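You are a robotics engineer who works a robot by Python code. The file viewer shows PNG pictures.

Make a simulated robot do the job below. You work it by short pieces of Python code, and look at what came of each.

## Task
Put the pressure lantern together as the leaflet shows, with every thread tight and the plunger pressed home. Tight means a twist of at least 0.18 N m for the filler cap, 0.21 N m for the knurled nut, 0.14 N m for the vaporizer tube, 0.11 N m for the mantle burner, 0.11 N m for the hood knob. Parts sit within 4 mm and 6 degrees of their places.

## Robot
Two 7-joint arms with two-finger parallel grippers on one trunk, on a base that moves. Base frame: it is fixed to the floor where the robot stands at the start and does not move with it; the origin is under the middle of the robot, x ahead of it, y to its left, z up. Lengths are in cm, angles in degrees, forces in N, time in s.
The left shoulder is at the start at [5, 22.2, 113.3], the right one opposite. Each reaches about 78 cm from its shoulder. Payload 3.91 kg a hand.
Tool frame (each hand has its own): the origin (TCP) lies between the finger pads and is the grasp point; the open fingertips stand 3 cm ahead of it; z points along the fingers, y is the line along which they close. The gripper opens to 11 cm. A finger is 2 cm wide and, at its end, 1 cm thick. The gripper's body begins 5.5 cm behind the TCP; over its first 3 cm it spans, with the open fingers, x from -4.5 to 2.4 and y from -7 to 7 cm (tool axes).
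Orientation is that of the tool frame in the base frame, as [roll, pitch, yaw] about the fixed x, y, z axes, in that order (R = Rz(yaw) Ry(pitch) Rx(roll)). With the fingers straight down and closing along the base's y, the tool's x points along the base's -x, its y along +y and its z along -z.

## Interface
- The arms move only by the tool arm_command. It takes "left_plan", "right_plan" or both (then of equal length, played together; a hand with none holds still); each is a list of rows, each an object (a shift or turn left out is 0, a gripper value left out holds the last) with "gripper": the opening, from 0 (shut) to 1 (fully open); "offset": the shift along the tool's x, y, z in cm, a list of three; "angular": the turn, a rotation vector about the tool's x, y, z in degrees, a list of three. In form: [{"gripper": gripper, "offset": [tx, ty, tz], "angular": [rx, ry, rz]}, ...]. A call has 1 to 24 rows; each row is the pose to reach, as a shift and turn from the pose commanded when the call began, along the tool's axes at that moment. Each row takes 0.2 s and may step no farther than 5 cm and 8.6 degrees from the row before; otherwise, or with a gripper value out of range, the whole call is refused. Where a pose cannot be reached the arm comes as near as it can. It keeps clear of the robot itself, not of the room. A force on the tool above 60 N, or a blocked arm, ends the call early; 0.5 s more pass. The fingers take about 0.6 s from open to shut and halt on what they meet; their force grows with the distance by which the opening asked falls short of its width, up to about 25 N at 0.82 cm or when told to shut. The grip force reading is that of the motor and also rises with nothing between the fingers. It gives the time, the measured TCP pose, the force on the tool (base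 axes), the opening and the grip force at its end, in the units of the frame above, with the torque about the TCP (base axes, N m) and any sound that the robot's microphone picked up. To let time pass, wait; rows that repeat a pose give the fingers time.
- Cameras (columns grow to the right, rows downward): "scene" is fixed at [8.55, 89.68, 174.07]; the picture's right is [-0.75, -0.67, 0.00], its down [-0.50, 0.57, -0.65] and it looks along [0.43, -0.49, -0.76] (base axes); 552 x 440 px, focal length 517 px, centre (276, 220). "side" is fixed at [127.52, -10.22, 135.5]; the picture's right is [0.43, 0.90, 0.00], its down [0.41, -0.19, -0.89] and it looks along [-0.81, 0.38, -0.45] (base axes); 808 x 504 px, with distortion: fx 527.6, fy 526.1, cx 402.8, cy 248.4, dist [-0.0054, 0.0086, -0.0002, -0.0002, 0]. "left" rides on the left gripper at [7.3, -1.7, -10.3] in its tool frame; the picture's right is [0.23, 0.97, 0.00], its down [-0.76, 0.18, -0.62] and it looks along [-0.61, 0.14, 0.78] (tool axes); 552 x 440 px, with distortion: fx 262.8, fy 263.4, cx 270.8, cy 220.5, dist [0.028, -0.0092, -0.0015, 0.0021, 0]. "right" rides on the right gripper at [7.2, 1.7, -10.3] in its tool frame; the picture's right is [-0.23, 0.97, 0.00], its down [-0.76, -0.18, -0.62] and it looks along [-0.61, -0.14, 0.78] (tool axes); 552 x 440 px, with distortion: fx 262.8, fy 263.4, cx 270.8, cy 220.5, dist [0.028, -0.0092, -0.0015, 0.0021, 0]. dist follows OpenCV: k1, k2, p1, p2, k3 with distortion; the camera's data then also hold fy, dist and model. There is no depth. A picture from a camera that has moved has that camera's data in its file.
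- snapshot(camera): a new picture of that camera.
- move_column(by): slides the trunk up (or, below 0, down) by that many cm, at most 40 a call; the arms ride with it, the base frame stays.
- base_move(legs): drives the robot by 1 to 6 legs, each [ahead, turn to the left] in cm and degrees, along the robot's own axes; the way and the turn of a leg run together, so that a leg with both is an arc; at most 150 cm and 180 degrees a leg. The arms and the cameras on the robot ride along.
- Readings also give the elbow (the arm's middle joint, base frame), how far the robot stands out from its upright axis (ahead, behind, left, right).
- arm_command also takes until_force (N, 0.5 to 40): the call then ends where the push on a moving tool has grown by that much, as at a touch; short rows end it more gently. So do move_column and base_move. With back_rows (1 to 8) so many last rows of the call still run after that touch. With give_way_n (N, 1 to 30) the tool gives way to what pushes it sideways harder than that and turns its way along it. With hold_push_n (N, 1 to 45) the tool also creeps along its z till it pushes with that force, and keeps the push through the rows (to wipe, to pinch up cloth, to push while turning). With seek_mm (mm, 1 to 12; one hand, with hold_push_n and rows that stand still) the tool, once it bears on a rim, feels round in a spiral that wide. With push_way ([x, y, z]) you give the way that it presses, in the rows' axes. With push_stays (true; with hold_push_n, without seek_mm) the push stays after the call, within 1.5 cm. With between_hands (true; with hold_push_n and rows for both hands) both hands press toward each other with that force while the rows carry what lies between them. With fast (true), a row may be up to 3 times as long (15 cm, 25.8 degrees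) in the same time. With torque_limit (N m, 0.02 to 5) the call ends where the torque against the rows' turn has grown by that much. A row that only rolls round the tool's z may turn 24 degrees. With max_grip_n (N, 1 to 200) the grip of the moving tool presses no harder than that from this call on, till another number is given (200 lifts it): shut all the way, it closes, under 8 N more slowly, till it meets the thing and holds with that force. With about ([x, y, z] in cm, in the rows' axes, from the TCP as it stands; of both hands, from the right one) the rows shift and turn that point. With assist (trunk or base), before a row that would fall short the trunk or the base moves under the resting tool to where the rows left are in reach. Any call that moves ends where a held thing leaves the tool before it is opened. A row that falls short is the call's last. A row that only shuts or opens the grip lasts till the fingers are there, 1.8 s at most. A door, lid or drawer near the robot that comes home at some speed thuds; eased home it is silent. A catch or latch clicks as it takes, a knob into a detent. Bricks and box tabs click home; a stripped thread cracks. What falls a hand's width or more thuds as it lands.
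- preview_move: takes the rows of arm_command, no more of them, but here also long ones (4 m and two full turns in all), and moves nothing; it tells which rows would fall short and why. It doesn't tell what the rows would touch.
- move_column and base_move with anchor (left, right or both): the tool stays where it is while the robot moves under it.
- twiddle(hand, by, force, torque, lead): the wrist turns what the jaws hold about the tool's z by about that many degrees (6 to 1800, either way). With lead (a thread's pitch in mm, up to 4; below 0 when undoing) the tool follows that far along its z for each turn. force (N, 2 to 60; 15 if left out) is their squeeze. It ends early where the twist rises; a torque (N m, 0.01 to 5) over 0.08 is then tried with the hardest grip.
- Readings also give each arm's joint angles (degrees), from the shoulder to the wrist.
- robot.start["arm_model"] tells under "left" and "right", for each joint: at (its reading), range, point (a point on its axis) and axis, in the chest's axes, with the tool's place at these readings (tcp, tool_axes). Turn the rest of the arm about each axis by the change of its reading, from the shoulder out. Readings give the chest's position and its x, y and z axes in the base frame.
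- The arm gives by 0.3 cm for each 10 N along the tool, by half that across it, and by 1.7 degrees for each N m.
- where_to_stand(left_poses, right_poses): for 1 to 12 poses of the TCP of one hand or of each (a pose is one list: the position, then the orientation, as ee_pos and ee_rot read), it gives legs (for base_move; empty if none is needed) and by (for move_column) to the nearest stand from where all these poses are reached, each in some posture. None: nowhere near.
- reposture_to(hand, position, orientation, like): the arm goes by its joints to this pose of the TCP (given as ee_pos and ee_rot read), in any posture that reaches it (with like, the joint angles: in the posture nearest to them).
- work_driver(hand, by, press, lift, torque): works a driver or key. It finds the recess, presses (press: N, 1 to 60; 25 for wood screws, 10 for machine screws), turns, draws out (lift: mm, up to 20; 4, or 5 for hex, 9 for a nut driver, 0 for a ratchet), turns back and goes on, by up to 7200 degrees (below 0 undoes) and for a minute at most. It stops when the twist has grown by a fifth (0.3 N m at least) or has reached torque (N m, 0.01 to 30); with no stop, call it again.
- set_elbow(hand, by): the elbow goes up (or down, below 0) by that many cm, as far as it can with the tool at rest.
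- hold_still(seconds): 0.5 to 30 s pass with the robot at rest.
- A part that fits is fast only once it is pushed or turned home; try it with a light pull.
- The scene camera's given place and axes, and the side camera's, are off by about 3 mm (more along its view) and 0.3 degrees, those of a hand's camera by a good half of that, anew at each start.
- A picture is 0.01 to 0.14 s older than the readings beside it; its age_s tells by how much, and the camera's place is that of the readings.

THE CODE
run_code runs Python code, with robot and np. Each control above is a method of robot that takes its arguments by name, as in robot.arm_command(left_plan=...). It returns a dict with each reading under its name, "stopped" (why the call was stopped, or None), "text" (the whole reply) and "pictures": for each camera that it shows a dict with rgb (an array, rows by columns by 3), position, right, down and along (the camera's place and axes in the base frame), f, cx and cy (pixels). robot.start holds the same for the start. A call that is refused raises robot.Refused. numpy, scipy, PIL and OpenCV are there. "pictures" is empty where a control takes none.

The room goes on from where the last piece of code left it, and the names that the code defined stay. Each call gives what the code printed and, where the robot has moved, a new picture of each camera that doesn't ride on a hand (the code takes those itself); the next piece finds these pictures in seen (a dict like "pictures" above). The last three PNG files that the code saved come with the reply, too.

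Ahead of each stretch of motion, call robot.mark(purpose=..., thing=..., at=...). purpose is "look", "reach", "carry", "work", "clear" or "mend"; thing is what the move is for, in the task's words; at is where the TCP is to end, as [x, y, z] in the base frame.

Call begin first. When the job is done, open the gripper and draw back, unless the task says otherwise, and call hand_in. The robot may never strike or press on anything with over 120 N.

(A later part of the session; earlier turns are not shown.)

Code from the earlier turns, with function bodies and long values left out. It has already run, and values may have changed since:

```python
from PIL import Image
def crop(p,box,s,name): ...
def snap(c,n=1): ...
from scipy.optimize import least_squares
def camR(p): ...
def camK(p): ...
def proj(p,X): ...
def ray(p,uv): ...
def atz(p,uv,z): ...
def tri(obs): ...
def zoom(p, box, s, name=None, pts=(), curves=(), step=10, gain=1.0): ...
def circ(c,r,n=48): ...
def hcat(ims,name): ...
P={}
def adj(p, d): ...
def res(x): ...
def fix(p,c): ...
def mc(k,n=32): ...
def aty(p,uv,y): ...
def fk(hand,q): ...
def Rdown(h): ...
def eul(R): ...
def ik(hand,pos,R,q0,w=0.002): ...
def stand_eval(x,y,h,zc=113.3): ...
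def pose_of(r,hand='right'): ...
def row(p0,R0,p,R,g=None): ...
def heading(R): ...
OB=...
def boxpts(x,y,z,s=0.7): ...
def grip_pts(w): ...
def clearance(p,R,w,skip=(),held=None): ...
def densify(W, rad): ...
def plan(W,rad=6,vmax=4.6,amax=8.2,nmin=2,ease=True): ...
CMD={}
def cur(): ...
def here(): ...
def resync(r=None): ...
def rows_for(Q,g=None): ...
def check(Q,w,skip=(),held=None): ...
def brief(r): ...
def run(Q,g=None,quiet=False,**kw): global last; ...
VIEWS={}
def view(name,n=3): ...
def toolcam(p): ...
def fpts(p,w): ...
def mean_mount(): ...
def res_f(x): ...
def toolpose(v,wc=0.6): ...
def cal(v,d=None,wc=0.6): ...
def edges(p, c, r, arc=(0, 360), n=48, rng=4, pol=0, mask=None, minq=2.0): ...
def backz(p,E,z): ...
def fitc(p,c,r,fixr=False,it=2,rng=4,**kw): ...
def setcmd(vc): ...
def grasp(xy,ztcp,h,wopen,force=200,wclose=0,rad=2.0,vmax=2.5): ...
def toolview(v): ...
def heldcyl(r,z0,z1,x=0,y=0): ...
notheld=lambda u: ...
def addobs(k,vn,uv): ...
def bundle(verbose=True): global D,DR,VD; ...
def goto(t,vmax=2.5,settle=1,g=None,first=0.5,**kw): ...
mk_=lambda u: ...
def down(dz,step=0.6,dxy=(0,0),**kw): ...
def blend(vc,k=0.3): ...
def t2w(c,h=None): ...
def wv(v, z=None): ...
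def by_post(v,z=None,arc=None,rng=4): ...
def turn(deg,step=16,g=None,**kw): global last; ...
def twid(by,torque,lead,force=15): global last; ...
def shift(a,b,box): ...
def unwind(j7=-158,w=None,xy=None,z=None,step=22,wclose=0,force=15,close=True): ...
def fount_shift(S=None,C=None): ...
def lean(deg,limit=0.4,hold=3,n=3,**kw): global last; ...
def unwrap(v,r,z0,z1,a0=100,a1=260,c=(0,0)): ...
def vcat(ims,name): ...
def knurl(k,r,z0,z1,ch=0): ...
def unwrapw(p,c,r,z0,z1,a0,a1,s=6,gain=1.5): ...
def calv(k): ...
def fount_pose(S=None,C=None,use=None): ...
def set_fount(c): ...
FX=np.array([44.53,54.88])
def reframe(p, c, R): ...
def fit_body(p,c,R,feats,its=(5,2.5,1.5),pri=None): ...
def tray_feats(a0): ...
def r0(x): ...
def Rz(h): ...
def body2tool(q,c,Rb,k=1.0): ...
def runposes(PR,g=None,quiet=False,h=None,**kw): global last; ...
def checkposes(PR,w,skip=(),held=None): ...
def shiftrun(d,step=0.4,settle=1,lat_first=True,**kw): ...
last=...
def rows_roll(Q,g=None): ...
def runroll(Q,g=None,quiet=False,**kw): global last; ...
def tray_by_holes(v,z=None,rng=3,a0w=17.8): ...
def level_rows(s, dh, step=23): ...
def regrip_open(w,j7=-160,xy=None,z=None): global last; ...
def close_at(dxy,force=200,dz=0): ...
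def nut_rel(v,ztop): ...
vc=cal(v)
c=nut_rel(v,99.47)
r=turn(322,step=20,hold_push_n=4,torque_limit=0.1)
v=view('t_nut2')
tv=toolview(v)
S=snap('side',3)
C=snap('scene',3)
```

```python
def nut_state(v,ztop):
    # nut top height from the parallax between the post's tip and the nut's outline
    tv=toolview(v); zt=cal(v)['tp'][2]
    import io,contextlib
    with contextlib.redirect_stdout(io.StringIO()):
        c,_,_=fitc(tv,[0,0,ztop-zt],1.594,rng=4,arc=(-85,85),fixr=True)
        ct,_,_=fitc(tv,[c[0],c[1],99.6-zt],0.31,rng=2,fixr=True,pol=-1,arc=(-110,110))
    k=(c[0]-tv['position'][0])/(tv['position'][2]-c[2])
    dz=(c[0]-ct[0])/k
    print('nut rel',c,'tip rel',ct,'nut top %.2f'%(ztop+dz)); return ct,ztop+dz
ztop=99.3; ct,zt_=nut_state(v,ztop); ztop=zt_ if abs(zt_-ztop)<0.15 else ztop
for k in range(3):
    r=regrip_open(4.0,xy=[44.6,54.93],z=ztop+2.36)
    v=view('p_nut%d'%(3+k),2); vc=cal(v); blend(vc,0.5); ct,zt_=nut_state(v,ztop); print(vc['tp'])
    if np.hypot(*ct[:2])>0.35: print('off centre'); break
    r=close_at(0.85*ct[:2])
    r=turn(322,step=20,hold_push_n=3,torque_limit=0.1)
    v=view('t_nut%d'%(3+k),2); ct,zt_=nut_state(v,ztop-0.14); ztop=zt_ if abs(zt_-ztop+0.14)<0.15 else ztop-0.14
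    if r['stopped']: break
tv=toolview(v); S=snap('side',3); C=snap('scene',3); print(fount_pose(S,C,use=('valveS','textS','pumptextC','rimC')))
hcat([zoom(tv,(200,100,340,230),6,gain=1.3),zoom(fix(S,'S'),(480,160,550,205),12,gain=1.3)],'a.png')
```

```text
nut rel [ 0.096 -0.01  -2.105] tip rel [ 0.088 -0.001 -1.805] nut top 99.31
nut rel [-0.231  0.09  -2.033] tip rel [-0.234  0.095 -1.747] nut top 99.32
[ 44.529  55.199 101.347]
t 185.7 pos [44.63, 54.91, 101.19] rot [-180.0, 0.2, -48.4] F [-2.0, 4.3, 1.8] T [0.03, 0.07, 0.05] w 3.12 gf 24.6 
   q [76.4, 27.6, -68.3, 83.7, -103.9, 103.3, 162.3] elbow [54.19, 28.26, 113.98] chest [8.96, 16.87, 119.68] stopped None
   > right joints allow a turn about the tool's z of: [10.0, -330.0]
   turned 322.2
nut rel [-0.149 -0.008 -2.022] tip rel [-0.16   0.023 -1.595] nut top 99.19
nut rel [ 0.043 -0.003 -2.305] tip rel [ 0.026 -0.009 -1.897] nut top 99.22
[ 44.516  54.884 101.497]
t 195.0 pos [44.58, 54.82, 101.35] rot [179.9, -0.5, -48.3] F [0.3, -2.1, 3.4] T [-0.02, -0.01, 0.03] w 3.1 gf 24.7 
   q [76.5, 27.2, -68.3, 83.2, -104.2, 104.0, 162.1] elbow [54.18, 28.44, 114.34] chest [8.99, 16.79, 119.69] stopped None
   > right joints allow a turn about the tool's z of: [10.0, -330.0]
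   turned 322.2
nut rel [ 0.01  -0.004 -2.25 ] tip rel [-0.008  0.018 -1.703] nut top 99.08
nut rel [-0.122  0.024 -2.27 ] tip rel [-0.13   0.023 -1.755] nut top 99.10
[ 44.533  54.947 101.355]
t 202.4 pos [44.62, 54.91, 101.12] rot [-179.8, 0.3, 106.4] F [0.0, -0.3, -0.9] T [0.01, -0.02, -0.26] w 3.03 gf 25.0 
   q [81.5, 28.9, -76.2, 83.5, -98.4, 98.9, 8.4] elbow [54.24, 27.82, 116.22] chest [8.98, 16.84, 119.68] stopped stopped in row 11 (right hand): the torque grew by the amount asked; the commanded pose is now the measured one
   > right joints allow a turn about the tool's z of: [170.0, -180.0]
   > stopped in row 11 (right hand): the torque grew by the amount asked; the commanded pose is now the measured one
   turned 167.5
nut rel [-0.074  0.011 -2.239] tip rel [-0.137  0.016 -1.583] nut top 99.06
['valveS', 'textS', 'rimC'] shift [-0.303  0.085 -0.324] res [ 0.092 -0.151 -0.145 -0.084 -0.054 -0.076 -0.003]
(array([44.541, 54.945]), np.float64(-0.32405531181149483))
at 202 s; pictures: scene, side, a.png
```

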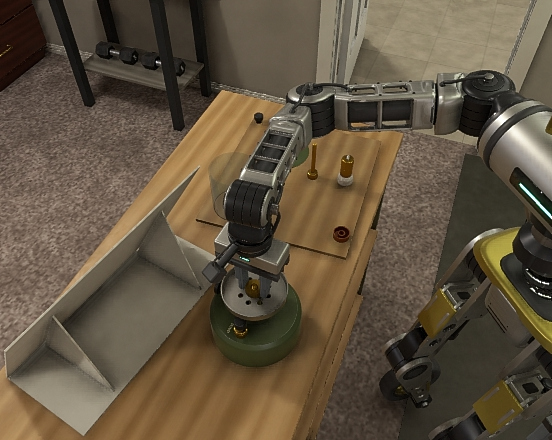

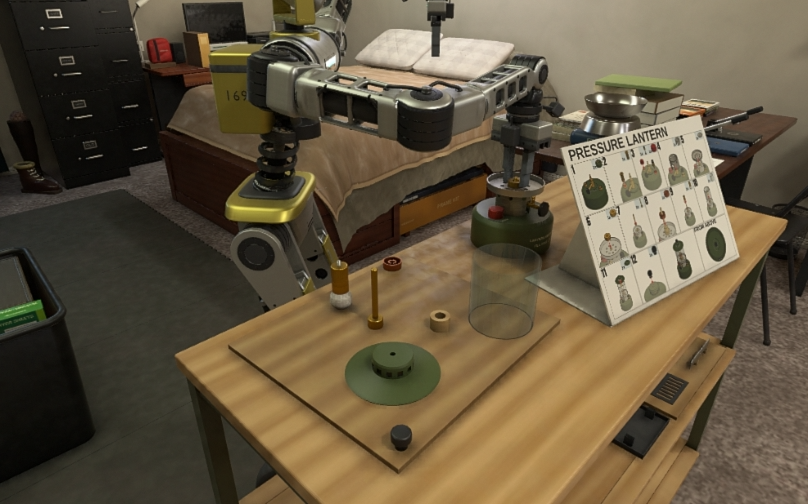

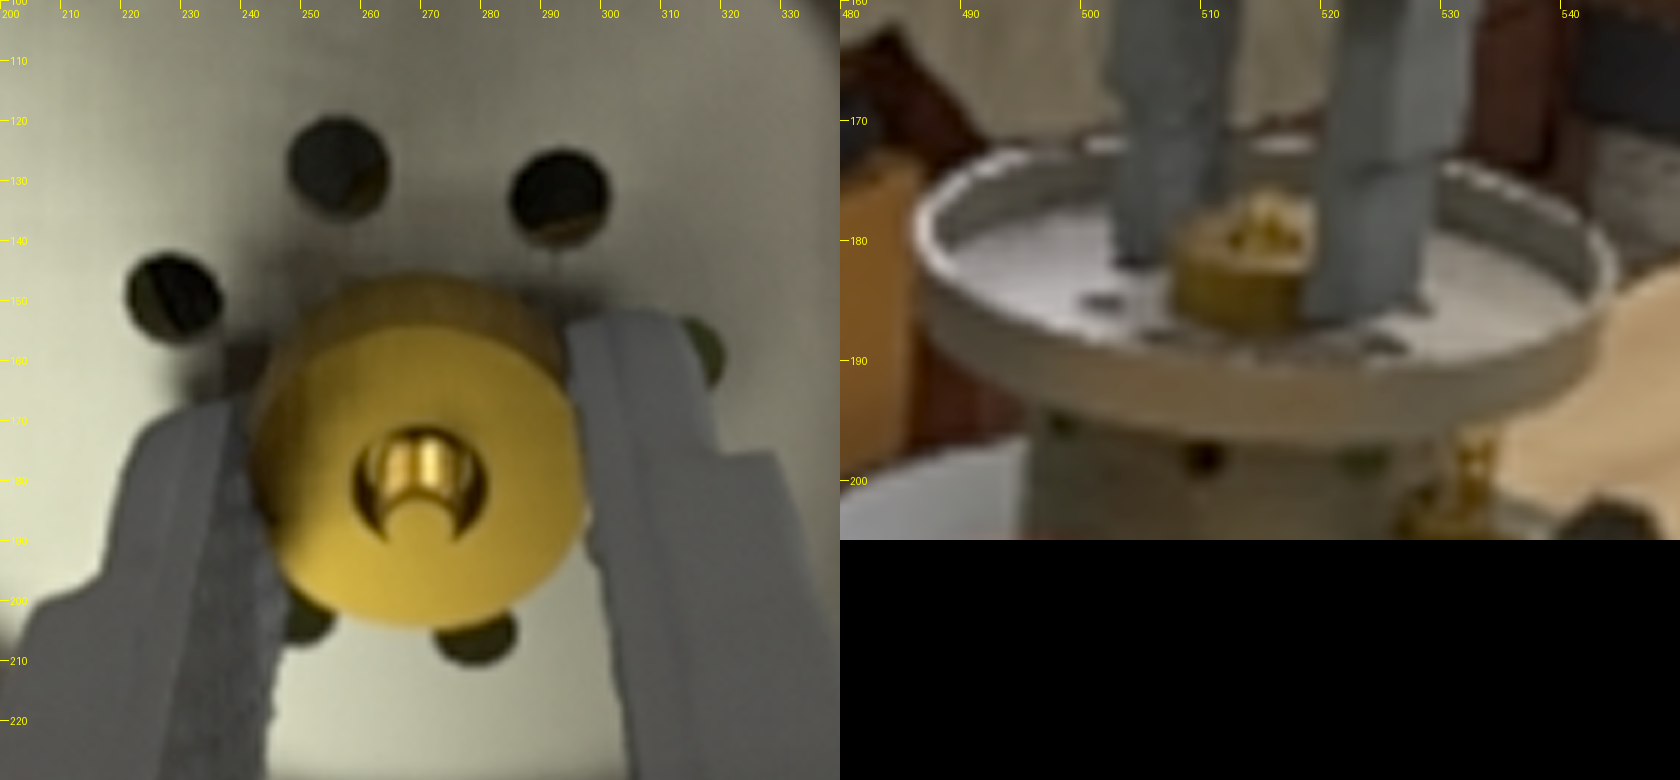

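```python
view('k_nut0',6)
r=lean(2.0,limit=0.7,n=2,hold=1)
t0=r['right_ft_torque'][2]
r=turn(60,step=3,hold_push_n=3,torque_limit=round(max(0.08,0.28-t0),2))
view('k_nut1',6)
def knurls(keys,r,z0,z1,ch=0,name='b.png'):
    ims=[]
    for k in keys:
        U_=knurl(k,r,z0,z1,ch); ims.append(Image.fromarray(np.clip(128+U_*20,0,255).astype(np.uint8)).resize((1280,140)).convert('RGB'))
    vcat(ims,name)
knurls(['k_nut0','k_nut1'],1.59,-3.25,-2.45)
print(fount_pose(use=('valveS','textS','pumptextC','rimC')))
```

```text
t 203.7 pos [44.62, 54.91, 101.13] rot [-179.9, 0.4, 105.2] F [-0.8, -2.3, 1.9] T [-0.01, 0.01, 0.14] w 3.02 gf 25.1 
   q [81.5, 28.8, -76.2, 83.2, -98.5, 98.9, 9.5] elbow [54.68, 28.15, 116.19] chest [8.95, 16.78, 119.69] stopped None
   > right joints allow a turn about the tool's z of: [160.0, -180.0]
t 204.6 pos [44.61, 54.96, 101.12] rot [-179.9, 0.3, 103.0] F [-1.5, -0.3, 0.8] T [0.0, 0.01, -0.22] w 3.03 gf 25.1 
   q [81.4, 28.8, -76.1, 83.2, -98.5, 99.0, 11.7] elbow [54.68, 28.15, 116.19] chest [8.98, 16.83, 119.68] stopped stopped in row 2 (right hand): the torque grew by the amount asked; the commanded pose is now the measured one
   > right joints allow a turn about the tool's z of: [160.0, -180.0]
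   > stopped in row 2 (right hand): the torque grew by the amount asked; the commanded pose is now the measured one
   turned 2.2
['valveS', 'textS', 'pumptextC', 'rimC'] shift [-0.267  0.084 -0.844] res [ 0.031 -0.019 -0.306  0.058  0.033  0.259 -0.242 -0.148 -0.008]
(array([44.577, 54.945]), np.float64(-0.8442636034677464))
at 205 s; pictures: scene, side, b.png
```

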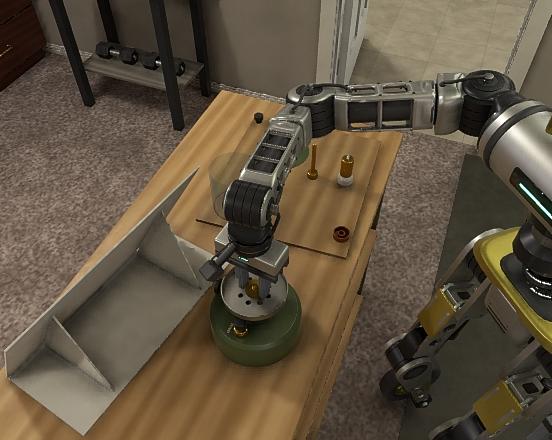

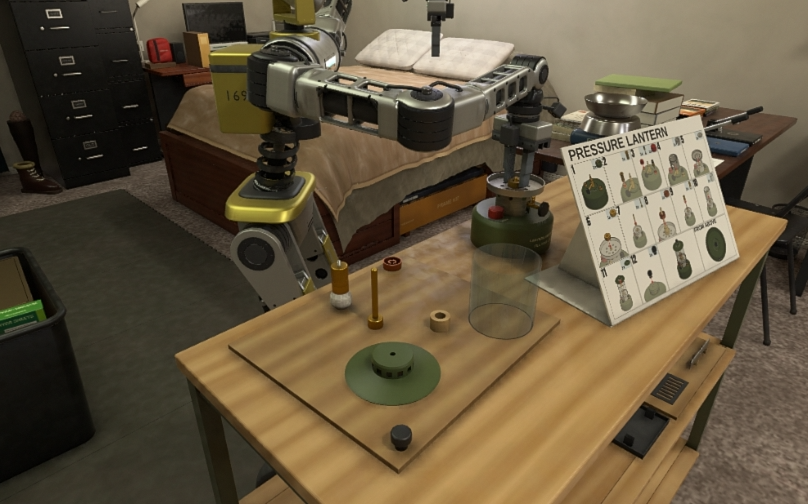

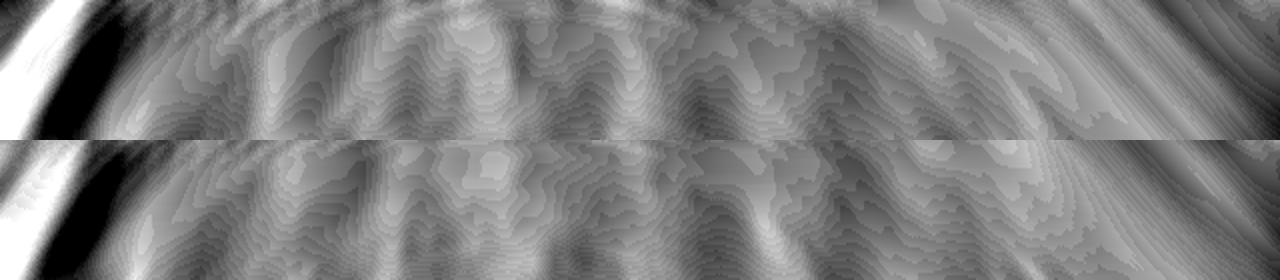

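```python
r=lean(4.5,limit=0.9,n=3,hold=0,hold_push_n=3)
view('k_nut2',6); knurls(['k_nut0','k_nut1','k_nut2'],1.59,-3.25,-2.45)
print(fount_pose(use=('valveS','textS','pumptextC','rimC')))
```

```text
t 205.5 pos [44.57, 54.88, 101.15] rot [179.9, 0.1, 100.0] F [0.2, -0.2, 3.5] T [0.0, -0.04, 0.33] w 3.05 gf 25.5 
   q [81.3, 28.8, -76.0, 83.4, -98.8, 98.9, 14.6] elbow [54.79, 28.29, 116.41] chest [8.98, 16.81, 119.69] stopped None
   > right joints allow a turn about the tool's z of: [160.0, -180.0]
['valveS', 'textS', 'pumptextC', 'rimC'] shift [-0.27   0.089 -0.883] res [ 0.035 -0.002 -0.299  0.054  0.033  0.272 -0.205 -0.142 -0.009]
(array([44.574, 54.95 ]), np.float64(-0.8832905813371604))
at 205 s; pictures: scene, side, b.png
```

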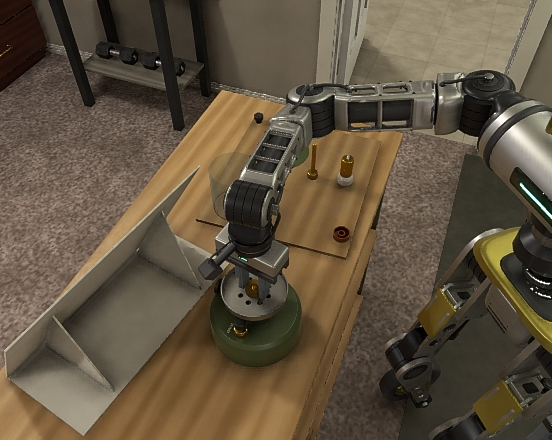

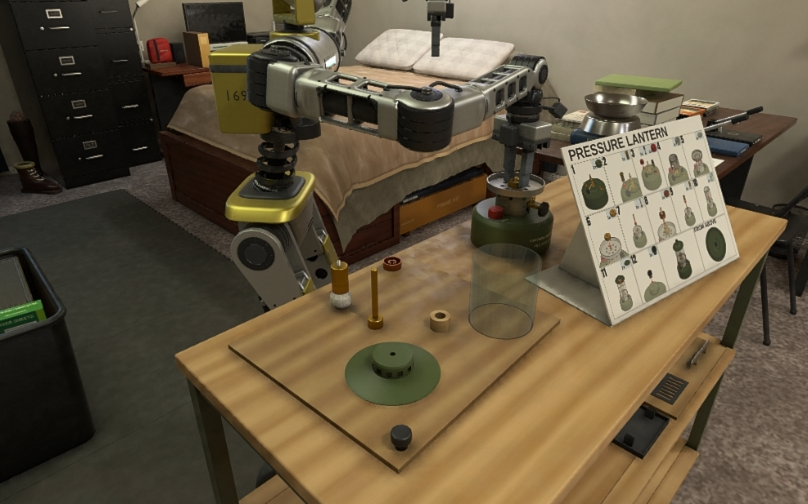

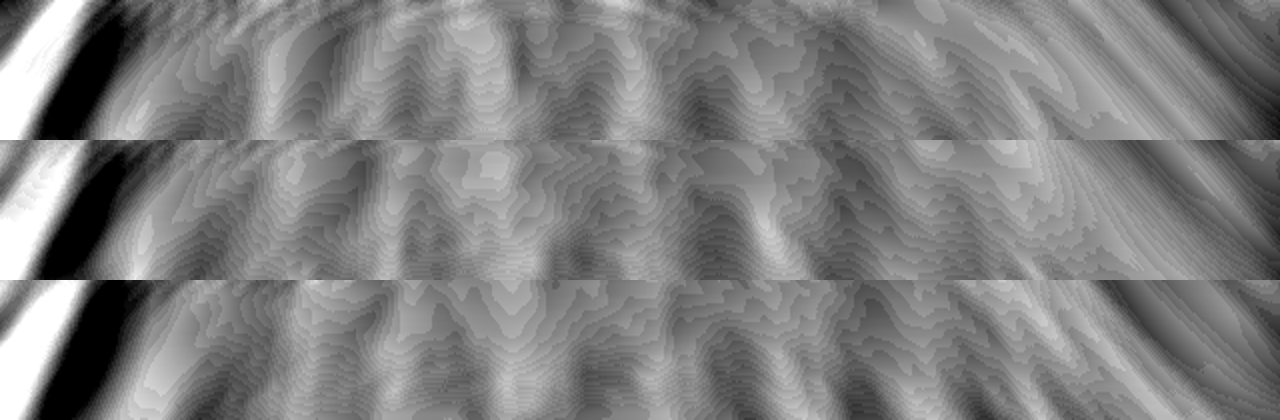

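```python
OB['nutin']=(*FX,1.6,98.9); vp=P['vap']; HV=40.
resync(); s=here(); print(s)
Q=plan([s,[s[0],s[1],106.5,s[3]+4],[56,32,107,-10],[vp[0],vp[1],106,HV],[vp[0],vp[1],101,HV]],rad=[3,8,3.5]); Q=np.vstack([Q,Q[-1]])
g=np.interp(np.arange(len(Q)),[0,3,9,30],[4.2,4.2,3.0,3.0])
c_,pv=check(Q[1:],4.2)
if c_>0.9 and pv.startswith('every'):
    robot.mark(purpose='clear',thing='knurled nut',at=[s[0],s[1],106])
    r=robot.arm_command(right_plan=[{'gripper':4.2/11}]); last=r
    v=view('r_nut',3)
    robot.mark(purpose='reach',thing='vaporizer tube',at=[vp[0],vp[1],94.7])
    r=run(Q,g=g)
    v2=view('h_vap'); vc=cal(v2); print(vc['tp'],eul(vc['tR']),CMD['p'])
    hcat([zoom(toolview(v),(220,130,320,220),7,gain=1.3),zoom(vc,(220,80,320,200),7,gain=1.3,curves=[circ(vp,0.48,16),circ([*vp[:2],87.35],1.2,24),circ([*vp[:2],85.9],1.2,24)])],'b.png')
    S=snap('side',3); C=snap('scene',3)
    hcat([zoom(fix(S,'S'),(480,160,550,205),12,gain=1.3,curves=[circ([*FX,98.87],1.59,24),circ([*FX,97.7],1.59,24)]),zoom(fix(C,'C'),(230,265,280,315),12,gain=1.3,curves=[circ([*FX,98.87],1.59,24)])],'a.png')
```

```text
[ 44.57  54.88 101.15 -80.  ]
rows 18 min clearance (2.43, 'vap') at [ 62.214  16.093 101.     40.   ] | every row is in reach
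t 210.0 pos [61.63, 15.88, 100.94] rot [-179.9, -0.3, -141.0] F [-0.8, 0.6, 0.6] T [0.01, 0.04, -0.02] w 3.02 gf 0.1 
   q [78.4, 112.5, -81.0, 123.7, -87.2, 86.5, -145.8] elbow [51.4, -10.74, 121.66] chest [8.97, 16.76, 119.63] stopped None
   > right joints allow a turn about the tool's z of: [310.0, -20.0]
[ 61.523  15.938 100.909] [-179.919   -0.309 -140.974] [ 62.214  16.093 101.   ]
at 210 s; pictures: scene, side, b.png, a.png
```

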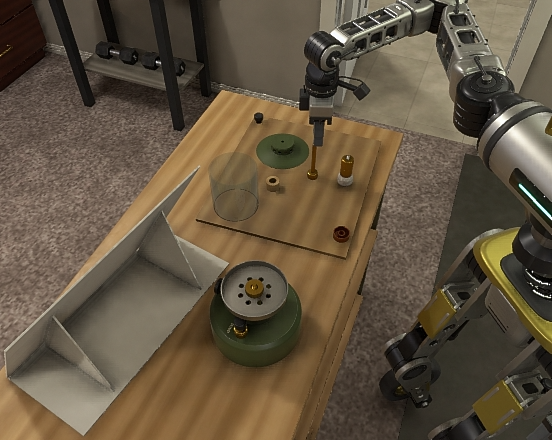

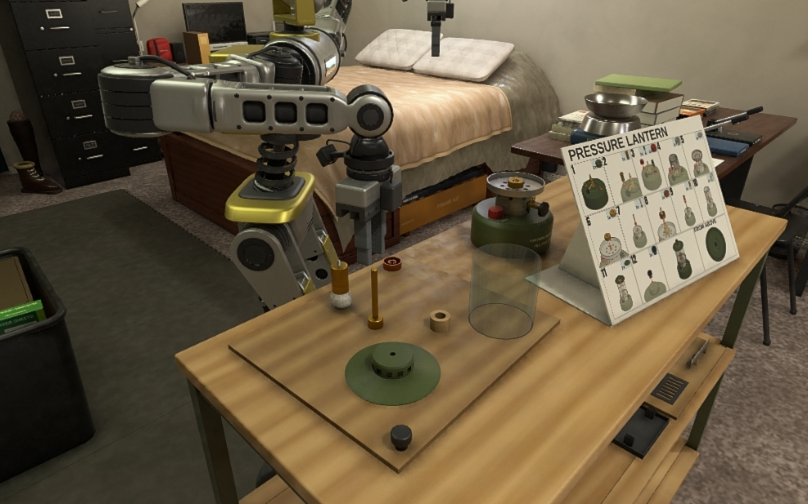

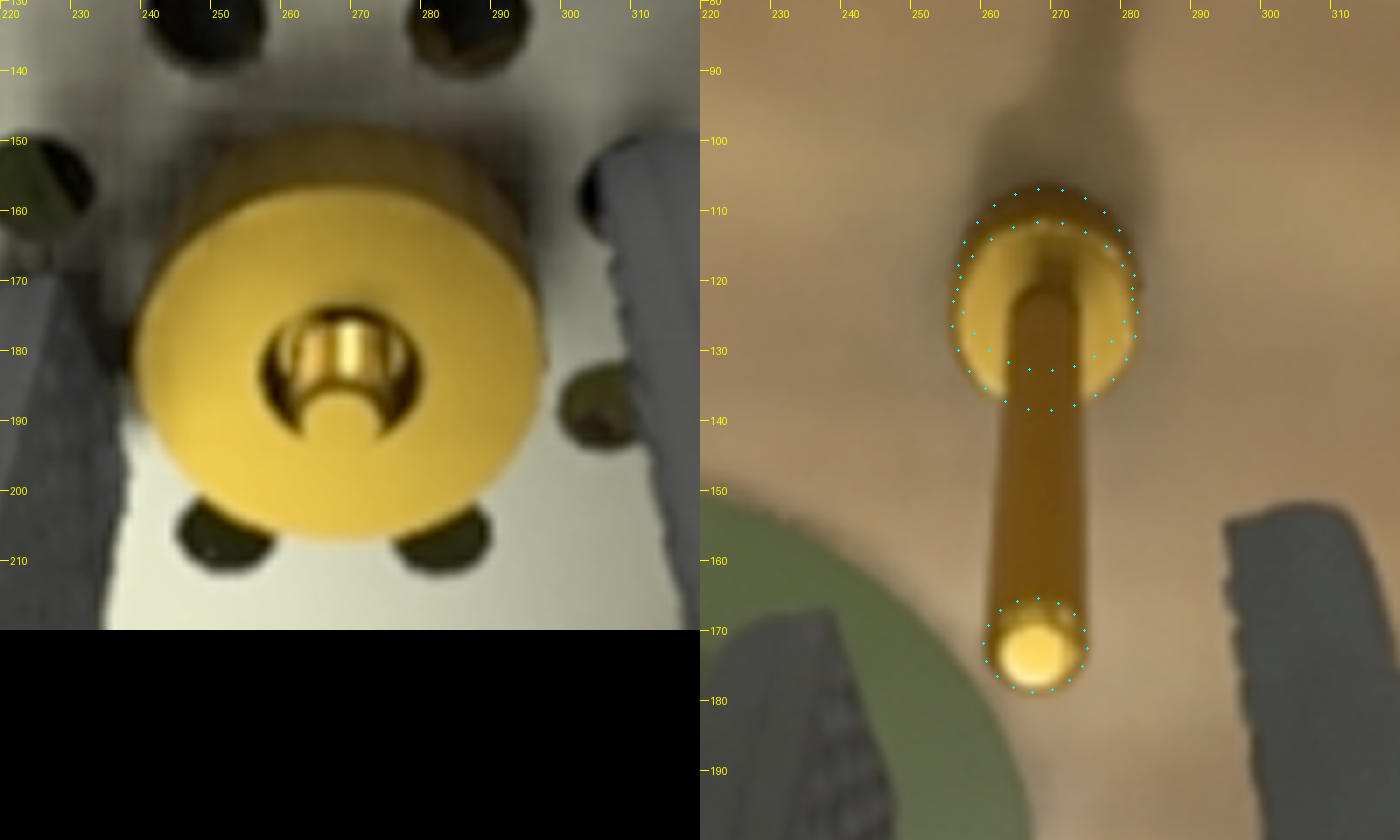

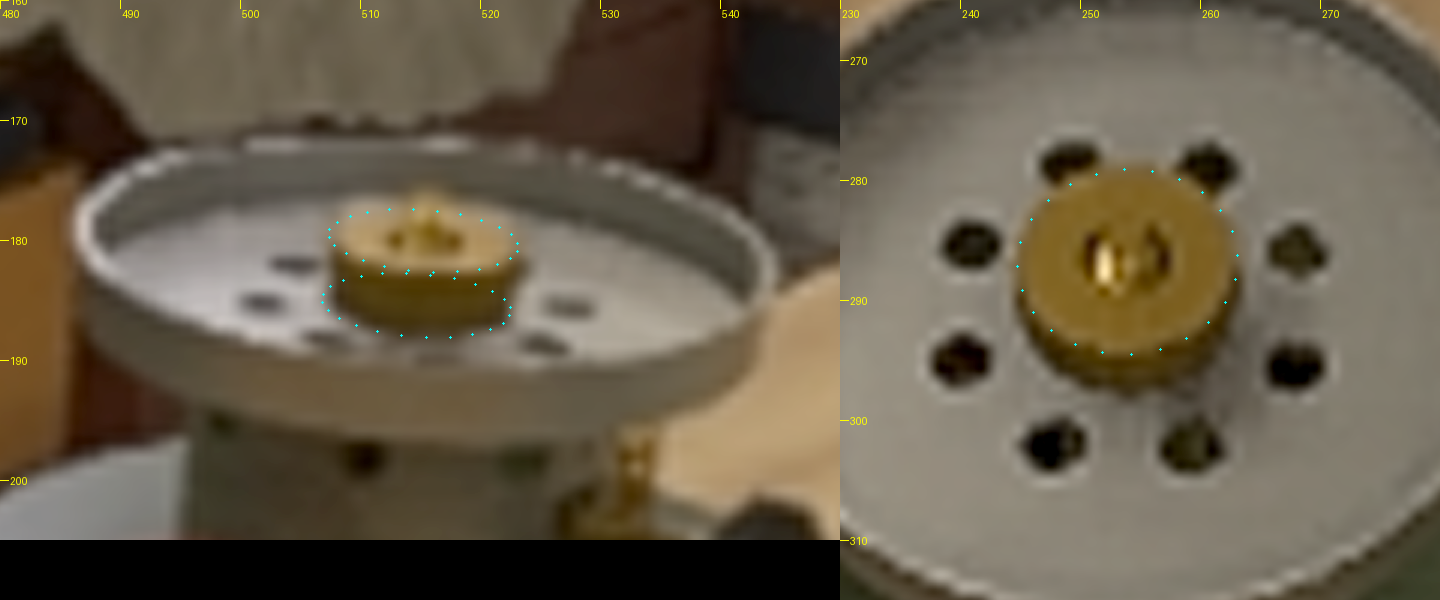

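```python
v=v2; vc=cal(v); tv=toolview(v); setcmd(vc)
cb,rb,_=fitc(vc,[*vp[:2],87.35],1.2,rng=3,arc=(39+35,39+125)); 
cvt,rvt,_=fitc(vc,vp,0.33,rng=2.5,pol=-1)
cvb,rvb,_=fitc(vc,[*vp[:2],85.92],1.22,rng=2.5,arc=(219-80,219+80),pol=1)
tg=(cvt[:2]+cvb[:2])/2
r=goto([tg[0],tg[1],94.7,HV],vmax=2.0,g=3.0,first=0.3)
v=view('p_vap'); vc=cal(v); tv=toolview(v); print(vc['tp'],eul(vc['tR']),CMD['p'])
zt=0.5*(vc['tp'][2]+94.7)
cvt,rvt,E1=fitc(tv,[0,0,96.18-zt],0.33,rng=4,pol=-1)
cvb,rvb,E2=fitc(tv,[0,0,85.92-zt],1.22,rng=3,arc=(100,260),pol=1)
zoom(tv,(220,105,320,245),8,'a.png',gain=1.3,pts=list(E1)+list(E2))
```

```text
centre [62.352 15.675 87.35 ] r 1.552 n 48 med 0.029
centre [62.309 16.121 96.177] r 0.301 n 48 med 0.005
centre [62.233 16.093 85.92 ] r 1.309 n 48 med 0.010
t 211.3 pos [62.55, 16.02, 94.97] rot [-179.8, 0.0, -139.9] F [-0.2, 0.5, -0.3] T [0.03, 0.03, 0.03] w 3.02 gf 0.0 
   q [76.8, 109.7, -92.4, 120.5, -93.9, 75.1, -147.1] elbow [52.43, -10.12, 121.33] chest [8.97, 16.73, 119.79] stopped None
   > right joints allow a turn about the tool's z of: [320.0, -20.0]
[62.515 16.03  94.941] [-179.829    0.048 -139.879] [62.271 16.107 94.7  ]
centre [-0.111  0.159  1.36 ] r 0.286 n 48 med 0.007
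centre [-0.377  0.081 -8.9  ] r 1.072 n 36 med 0.016
at 211 s; pictures: scene, side, a.png
```

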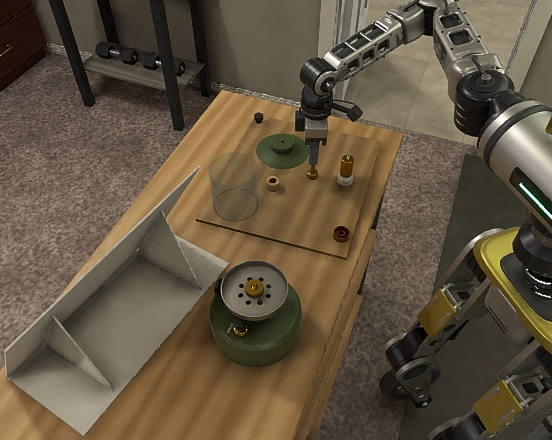

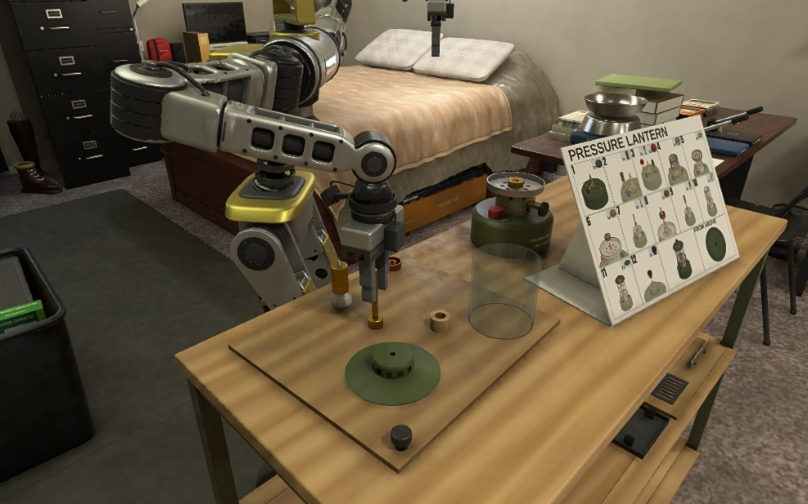

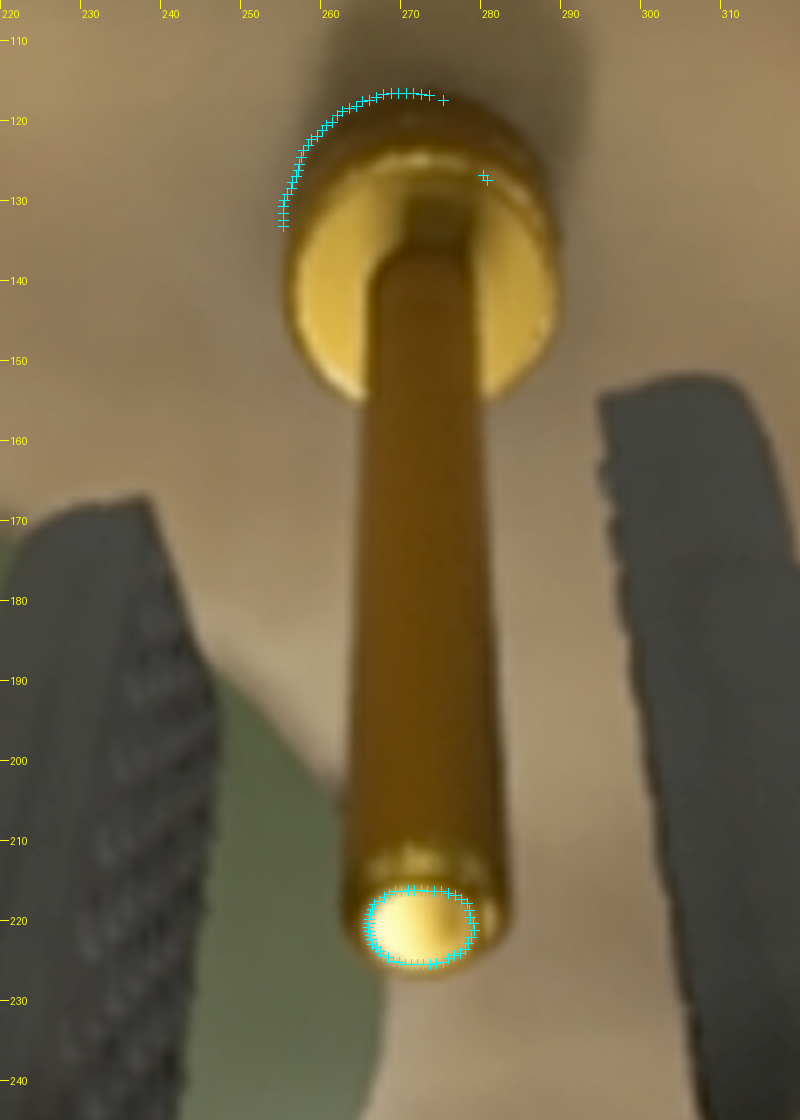

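```python
v=view('p_vap2'); Image.fromarray(v['rgb']).resize((1104,880),Image.BICUBIC).save('a.png')
```

```text
at 211 s; pictures: a.png
```

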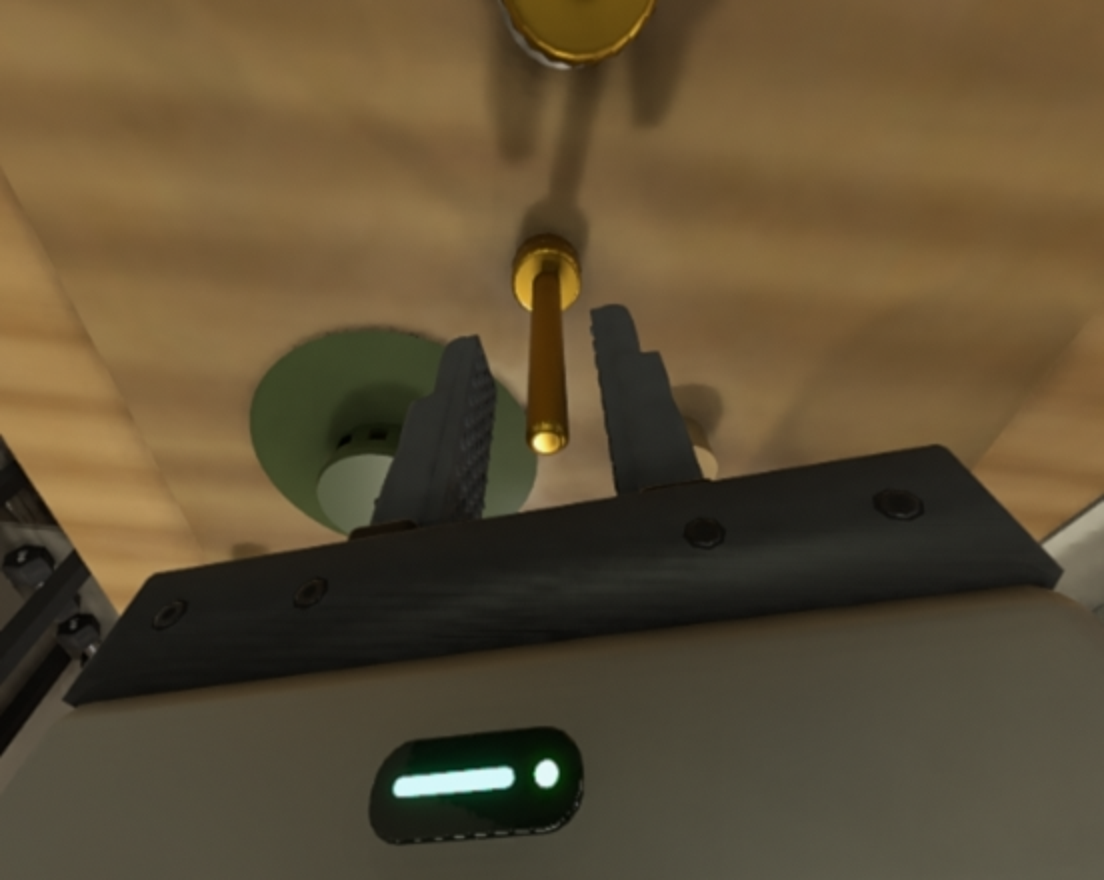

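```python
v=VIEWS['p_vap2']; tv=toolview(v); c=cal(v); print(c['tp'],last['right_ee_pos'],last['right_ee_rot'], c['tR'][:,2])
zt=c['tp'][2]
cb,rb,Eb=fitc(tv,[-0.15,0.16,87.35-zt],1.22,rng=4,arc=(-120,120))
ct,rt,Et=fitc(tv,[-0.15,0.16,96.18-zt],0.48,rng=4,fixr=True,arc=(100,260))
zoom(tv,(240,105,310,240),7,'a.png',curves=[circ(cb,rb,40),circ(ct,rt,30),circ([cb[0],cb[1],cb[2]],0.48,20),circ([cb[0],cb[1],85.9-zt],rb,40)],gain=1.5)
```

```text
[62.515 16.03  94.941] [62.55, 16.02, 94.97] [-179.8, 0.0, -139.9] [ 0.003 -0.002 -1.   ]
centre [-0.047  0.195 -7.591] r 1.117 n 41 med 0.021
centre [-0.037  0.309  1.239] r 0.480 n 48 med 0.033
at 211 s; pictures: a.png
```

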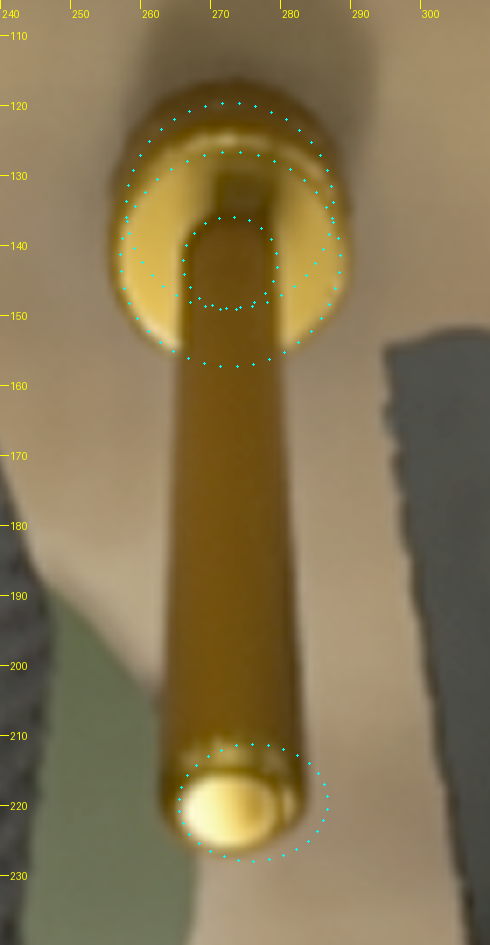

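```python
E1=edges(tv,[-0.05,0.19,85.9-zt],1.2,arc=(120,240),n=24,rng=3)
E2=edges(tv,[-0.05,0.19,87.3-zt],1.2,arc=(30,85),n=12,rng=2.5); E3=edges(tv,[-0.05,0.19,87.3-zt],1.2,arc=(-85,-30),n=12,rng=2.5)
B=np.vstack([backz(tv,E1,85.9-zt),backz(tv,np.vstack([E2,E3]),87.3-zt)])
s=least_squares(lambda x:np.hypot(B[:,0]-x[0],B[:,1]-x[1])-x[2],[0,0,1.2],loss='soft_l1',f_scale=.02); print(s.x,np.median(abs(s.fun)))
x=s.x
zoom(tv,(240,105,310,240),7,'a.png',pts=list(E1)+list(E2)+list(E3),curves=[circ([x[0],x[1],85.9-zt],x[2],40),circ([x[0],x[1],87.3-zt],x[2],40),circ([x[0],x[1],96.18-zt],0.46,20),circ([x[0],x[1],96.0-zt],0.48,20)],gain=1.5)
```

```text
[-0.201  0.197  1.221] 0.013308425938239665
at 211 s; pictures: a.png
```

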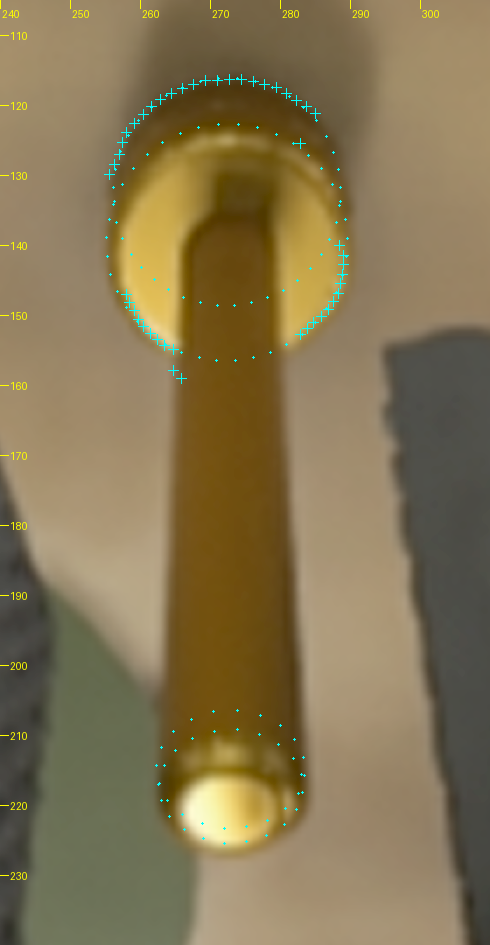

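```python
CMD['p']=c['tp'].copy()
r=close_at([-0.13,0.18]); brief(r)
v=view('g_vap'); tv=toolview(v); c=cal(v); zt=c['tp'][2]; print(c['tp'])
def vapbase(tv,zb,c0=(0,0)):
    x=np.array([*c0,1.22])
    for k in range(2):
        E1=edges(tv,[x[0],x[1],zb],1.22,arc=(115,245),n=24,rng=3 if k==0 else 2)
        B=backz(tv,E1,zb)
        s=least_squares(lambda y:np.hypot(B[:,0]-y[0],B[:,1]-y[1])-1.22,x[:2],loss='soft_l1',f_scale=.02); x[:2]=s.x
    print('base',x[:2],'n',len(B),np.median(abs(s.fun))); return x[:2],E1
x,E1=vapbase(tv,85.9-zt)
zoom(tv,(220,95,330,250),6,'a.png',pts=list(E1),curves=[circ([x[0],x[1],85.9-zt],1.22,40),circ([0,0,96.18-zt],0.46,20)],gain=1.5)
```

```text
t 212.0 pos [62.32, 16.06, 94.94] rot [-179.8, 0.0, -139.9] F [-0.7, -0.2, -0.8] T [-0.01, 0.01, 0.01] w 0.89 gf 25.2 
   q [76.7, 109.7, -92.3, 121.0, -94.0, 75.1, -146.6] elbow [52.43, -10.12, 121.33] chest [8.97, 16.73, 119.79] stopped None
   > right joints allow a turn about the tool's z of: [320.0, -20.0]
[62.244 16.056 94.937]
base [-0.139 -0.008] n 24 0.010365412214064729
at 212 s; pictures: scene, side, a.png
```

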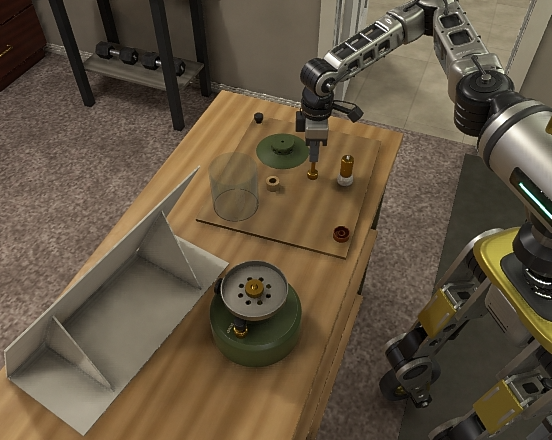

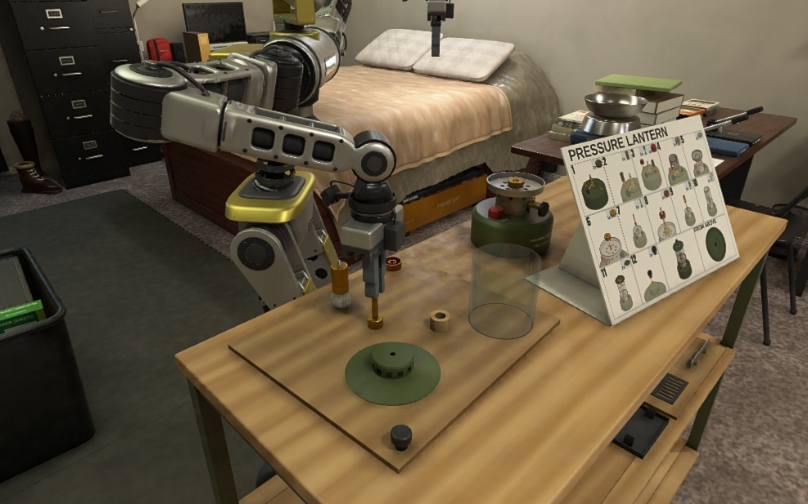

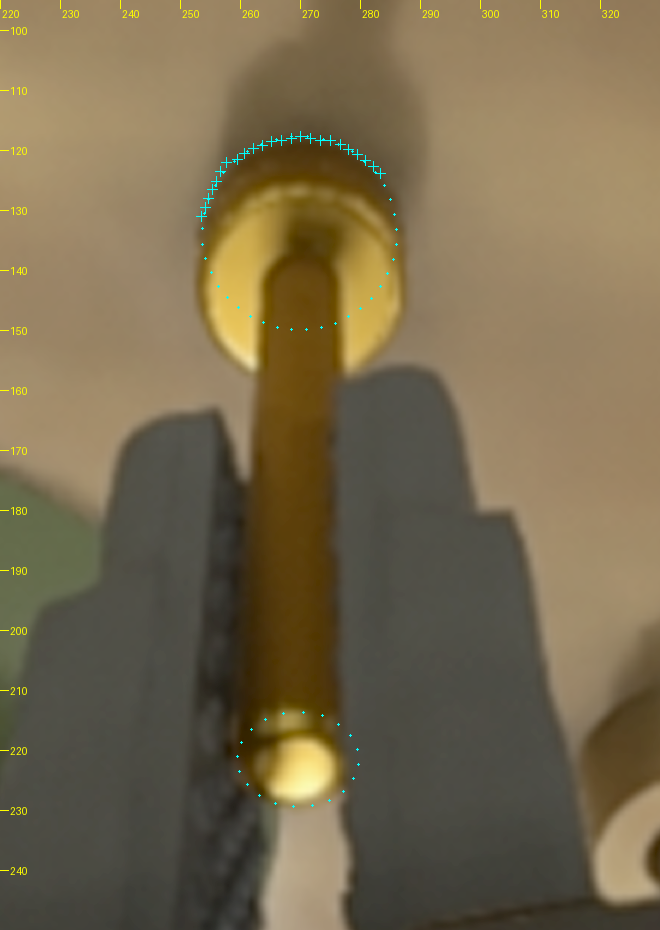

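```python
OB.pop('vap',None); OB.pop('vapb',None)
CMD['p']=(c['tp']+np.array(last['right_ee_pos']))/2
s=here(); print(s)
heldv=np.vstack([heldcyl(1.25,7.6,9.05),heldcyl(0.5,-1,7.6)])
W=[s,[s[0],s[1],102,s[3]+5],[54,34,112.5,70],[FX[0],FX[1],112.5,95],[FX[0],FX[1],109.6,95]]
Q=plan(W,rad=4,vmax=4.2); print(Q.round(1))
check(Q,0.9,held=heldv)
print(robot.start['arm_model']['right'])
```

```text
[62.282 16.058 94.938 40.   ]
[[ 62.3  16.1  96.9  41.4]
 [ 62.1  16.4 100.3  44.1]
 [ 61.2  18.5 103.4  48.4]
 [ 59.7  21.7 105.3  52.8]
 [ 58.2  24.8 107.1  57.2]
 [ 56.8  28.  109.   61.7]
 [ 55.3  31.2 110.9  66.1]
 [ 53.7  34.6 112.2  70.6]
 [ 52.1  38.2 112.5  75. ]
 [ 50.5  41.8 112.5  79.3]
 [ 48.8  45.4 112.5  83.7]
 [ 47.2  49.  112.5  88. ]
 [ 45.6  52.6 112.4  92.3]
 [ 44.6  54.7 111.   94.8]
 [ 44.5  54.9 109.6  95. ]]
rows 15 min clearance (0.87, 'post') at [ 44.53  54.88 109.6   95.  ] | every row is in reach
{'at': [112.05, 4.47, -71.76, 87.8, -67.44, 109.39, -89.19], 'range': [[-66.0, 170.0], [-23.0, 147.0], [-147.0, 147.0], [2.0, 144.0], [-164.0, 164.0], [-115.0, 115.0], [-172.0, 172.0]], 'point': [[5.0, -15.78, 0.0], [5.0, -22.22, 0.0], [13.25, -22.92, 3.34], [32.4, -22.65, 11.77], [34.13, -14.18, 15.56], [33.86, 4.29, 22.06], [33.86, 4.29, 16.56]], 'axis': [[0.0, -1.0, 0.0], [0.3754, 0.0, -0.9268], [0.924, -0.0779, 0.3743], [-0.3792, -0.312, 0.8711], [-0.0135, 0.9432, 0.3319], [-0.9999, -0.0143, 0.0001], [-0.0001, 0.0, -1.0]], 'slides': [False, False, False, False, False, False, False], 'tcp': [33.86, 4.29, 3.06], 'tool_axes': [[-1.0, -0.0002, 0.0001], [-0.0002, 1.0, 0.0], [-0.0001, 0.0, -1.0]]}
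at 212 s; pictures: scene, side
```

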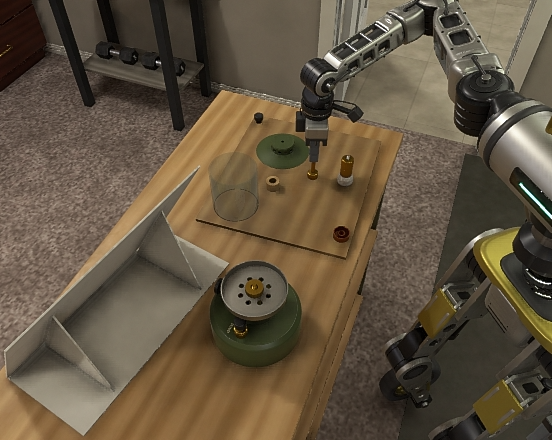

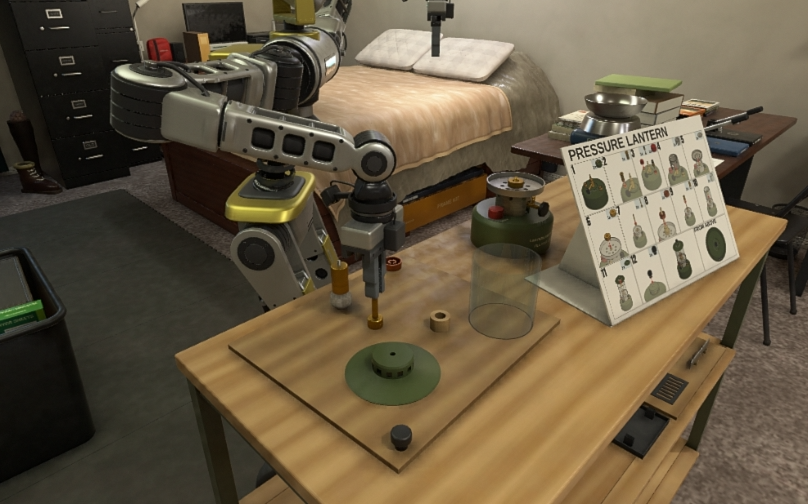

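```python
robot.mark(purpose='carry',thing='vaporizer tube',at=[FX[0],FX[1],108.4])
W=[s,[s[0],s[1],102,s[3]+5],[54,34,111.3,70],[FX[0],FX[1],111.3,95],[FX[0],FX[1],109.5,95]]
Q=plan(W,rad=4,vmax=4.2); Q=np.vstack([Q,Q[-1]])
r=run(Q)
v=view('o_vap'); tv=toolview(v); c=cal(v); zt=c['tp'][2]; print(c['tp'],c['tR'][:,2])
d=tray_by_holes(v)
x,E1=vapbase(tv,85.9-94.94)
zoom(tv,(180,60,380,260),4.5,'a.png',pts=list(E1),curves=[circ([x[0],x[1],85.9-94.94],1.22,40)],gain=1.5)
```

```text
t 215.4 pos [44.43, 54.92, 109.15] rot [-179.9, -0.2, -85.0] F [-0.3, -1.2, -1.2] T [0.02, 0.0, 0.01] w 0.89 gf 24.6 
   q [95.7, 28.4, -82.2, 81.1, -86.6, 101.3, -159.9] elbow [54.35, 28.61, 122.44] chest [8.98, 16.77, 119.64] stopped None
   > right joints allow a turn about the tool's z of: [330.0, -10.0]
[ 44.392  54.875 109.228] [-0.    -0.002 -1.   ]
holes 6 tray centre [44.5   54.931] rot -0.0 r 2.614 rel tool [0.108 0.056]
base [-0.118  0.004] n 24 0.016529688244316443
at 215 s; pictures: scene, side, a.png
```

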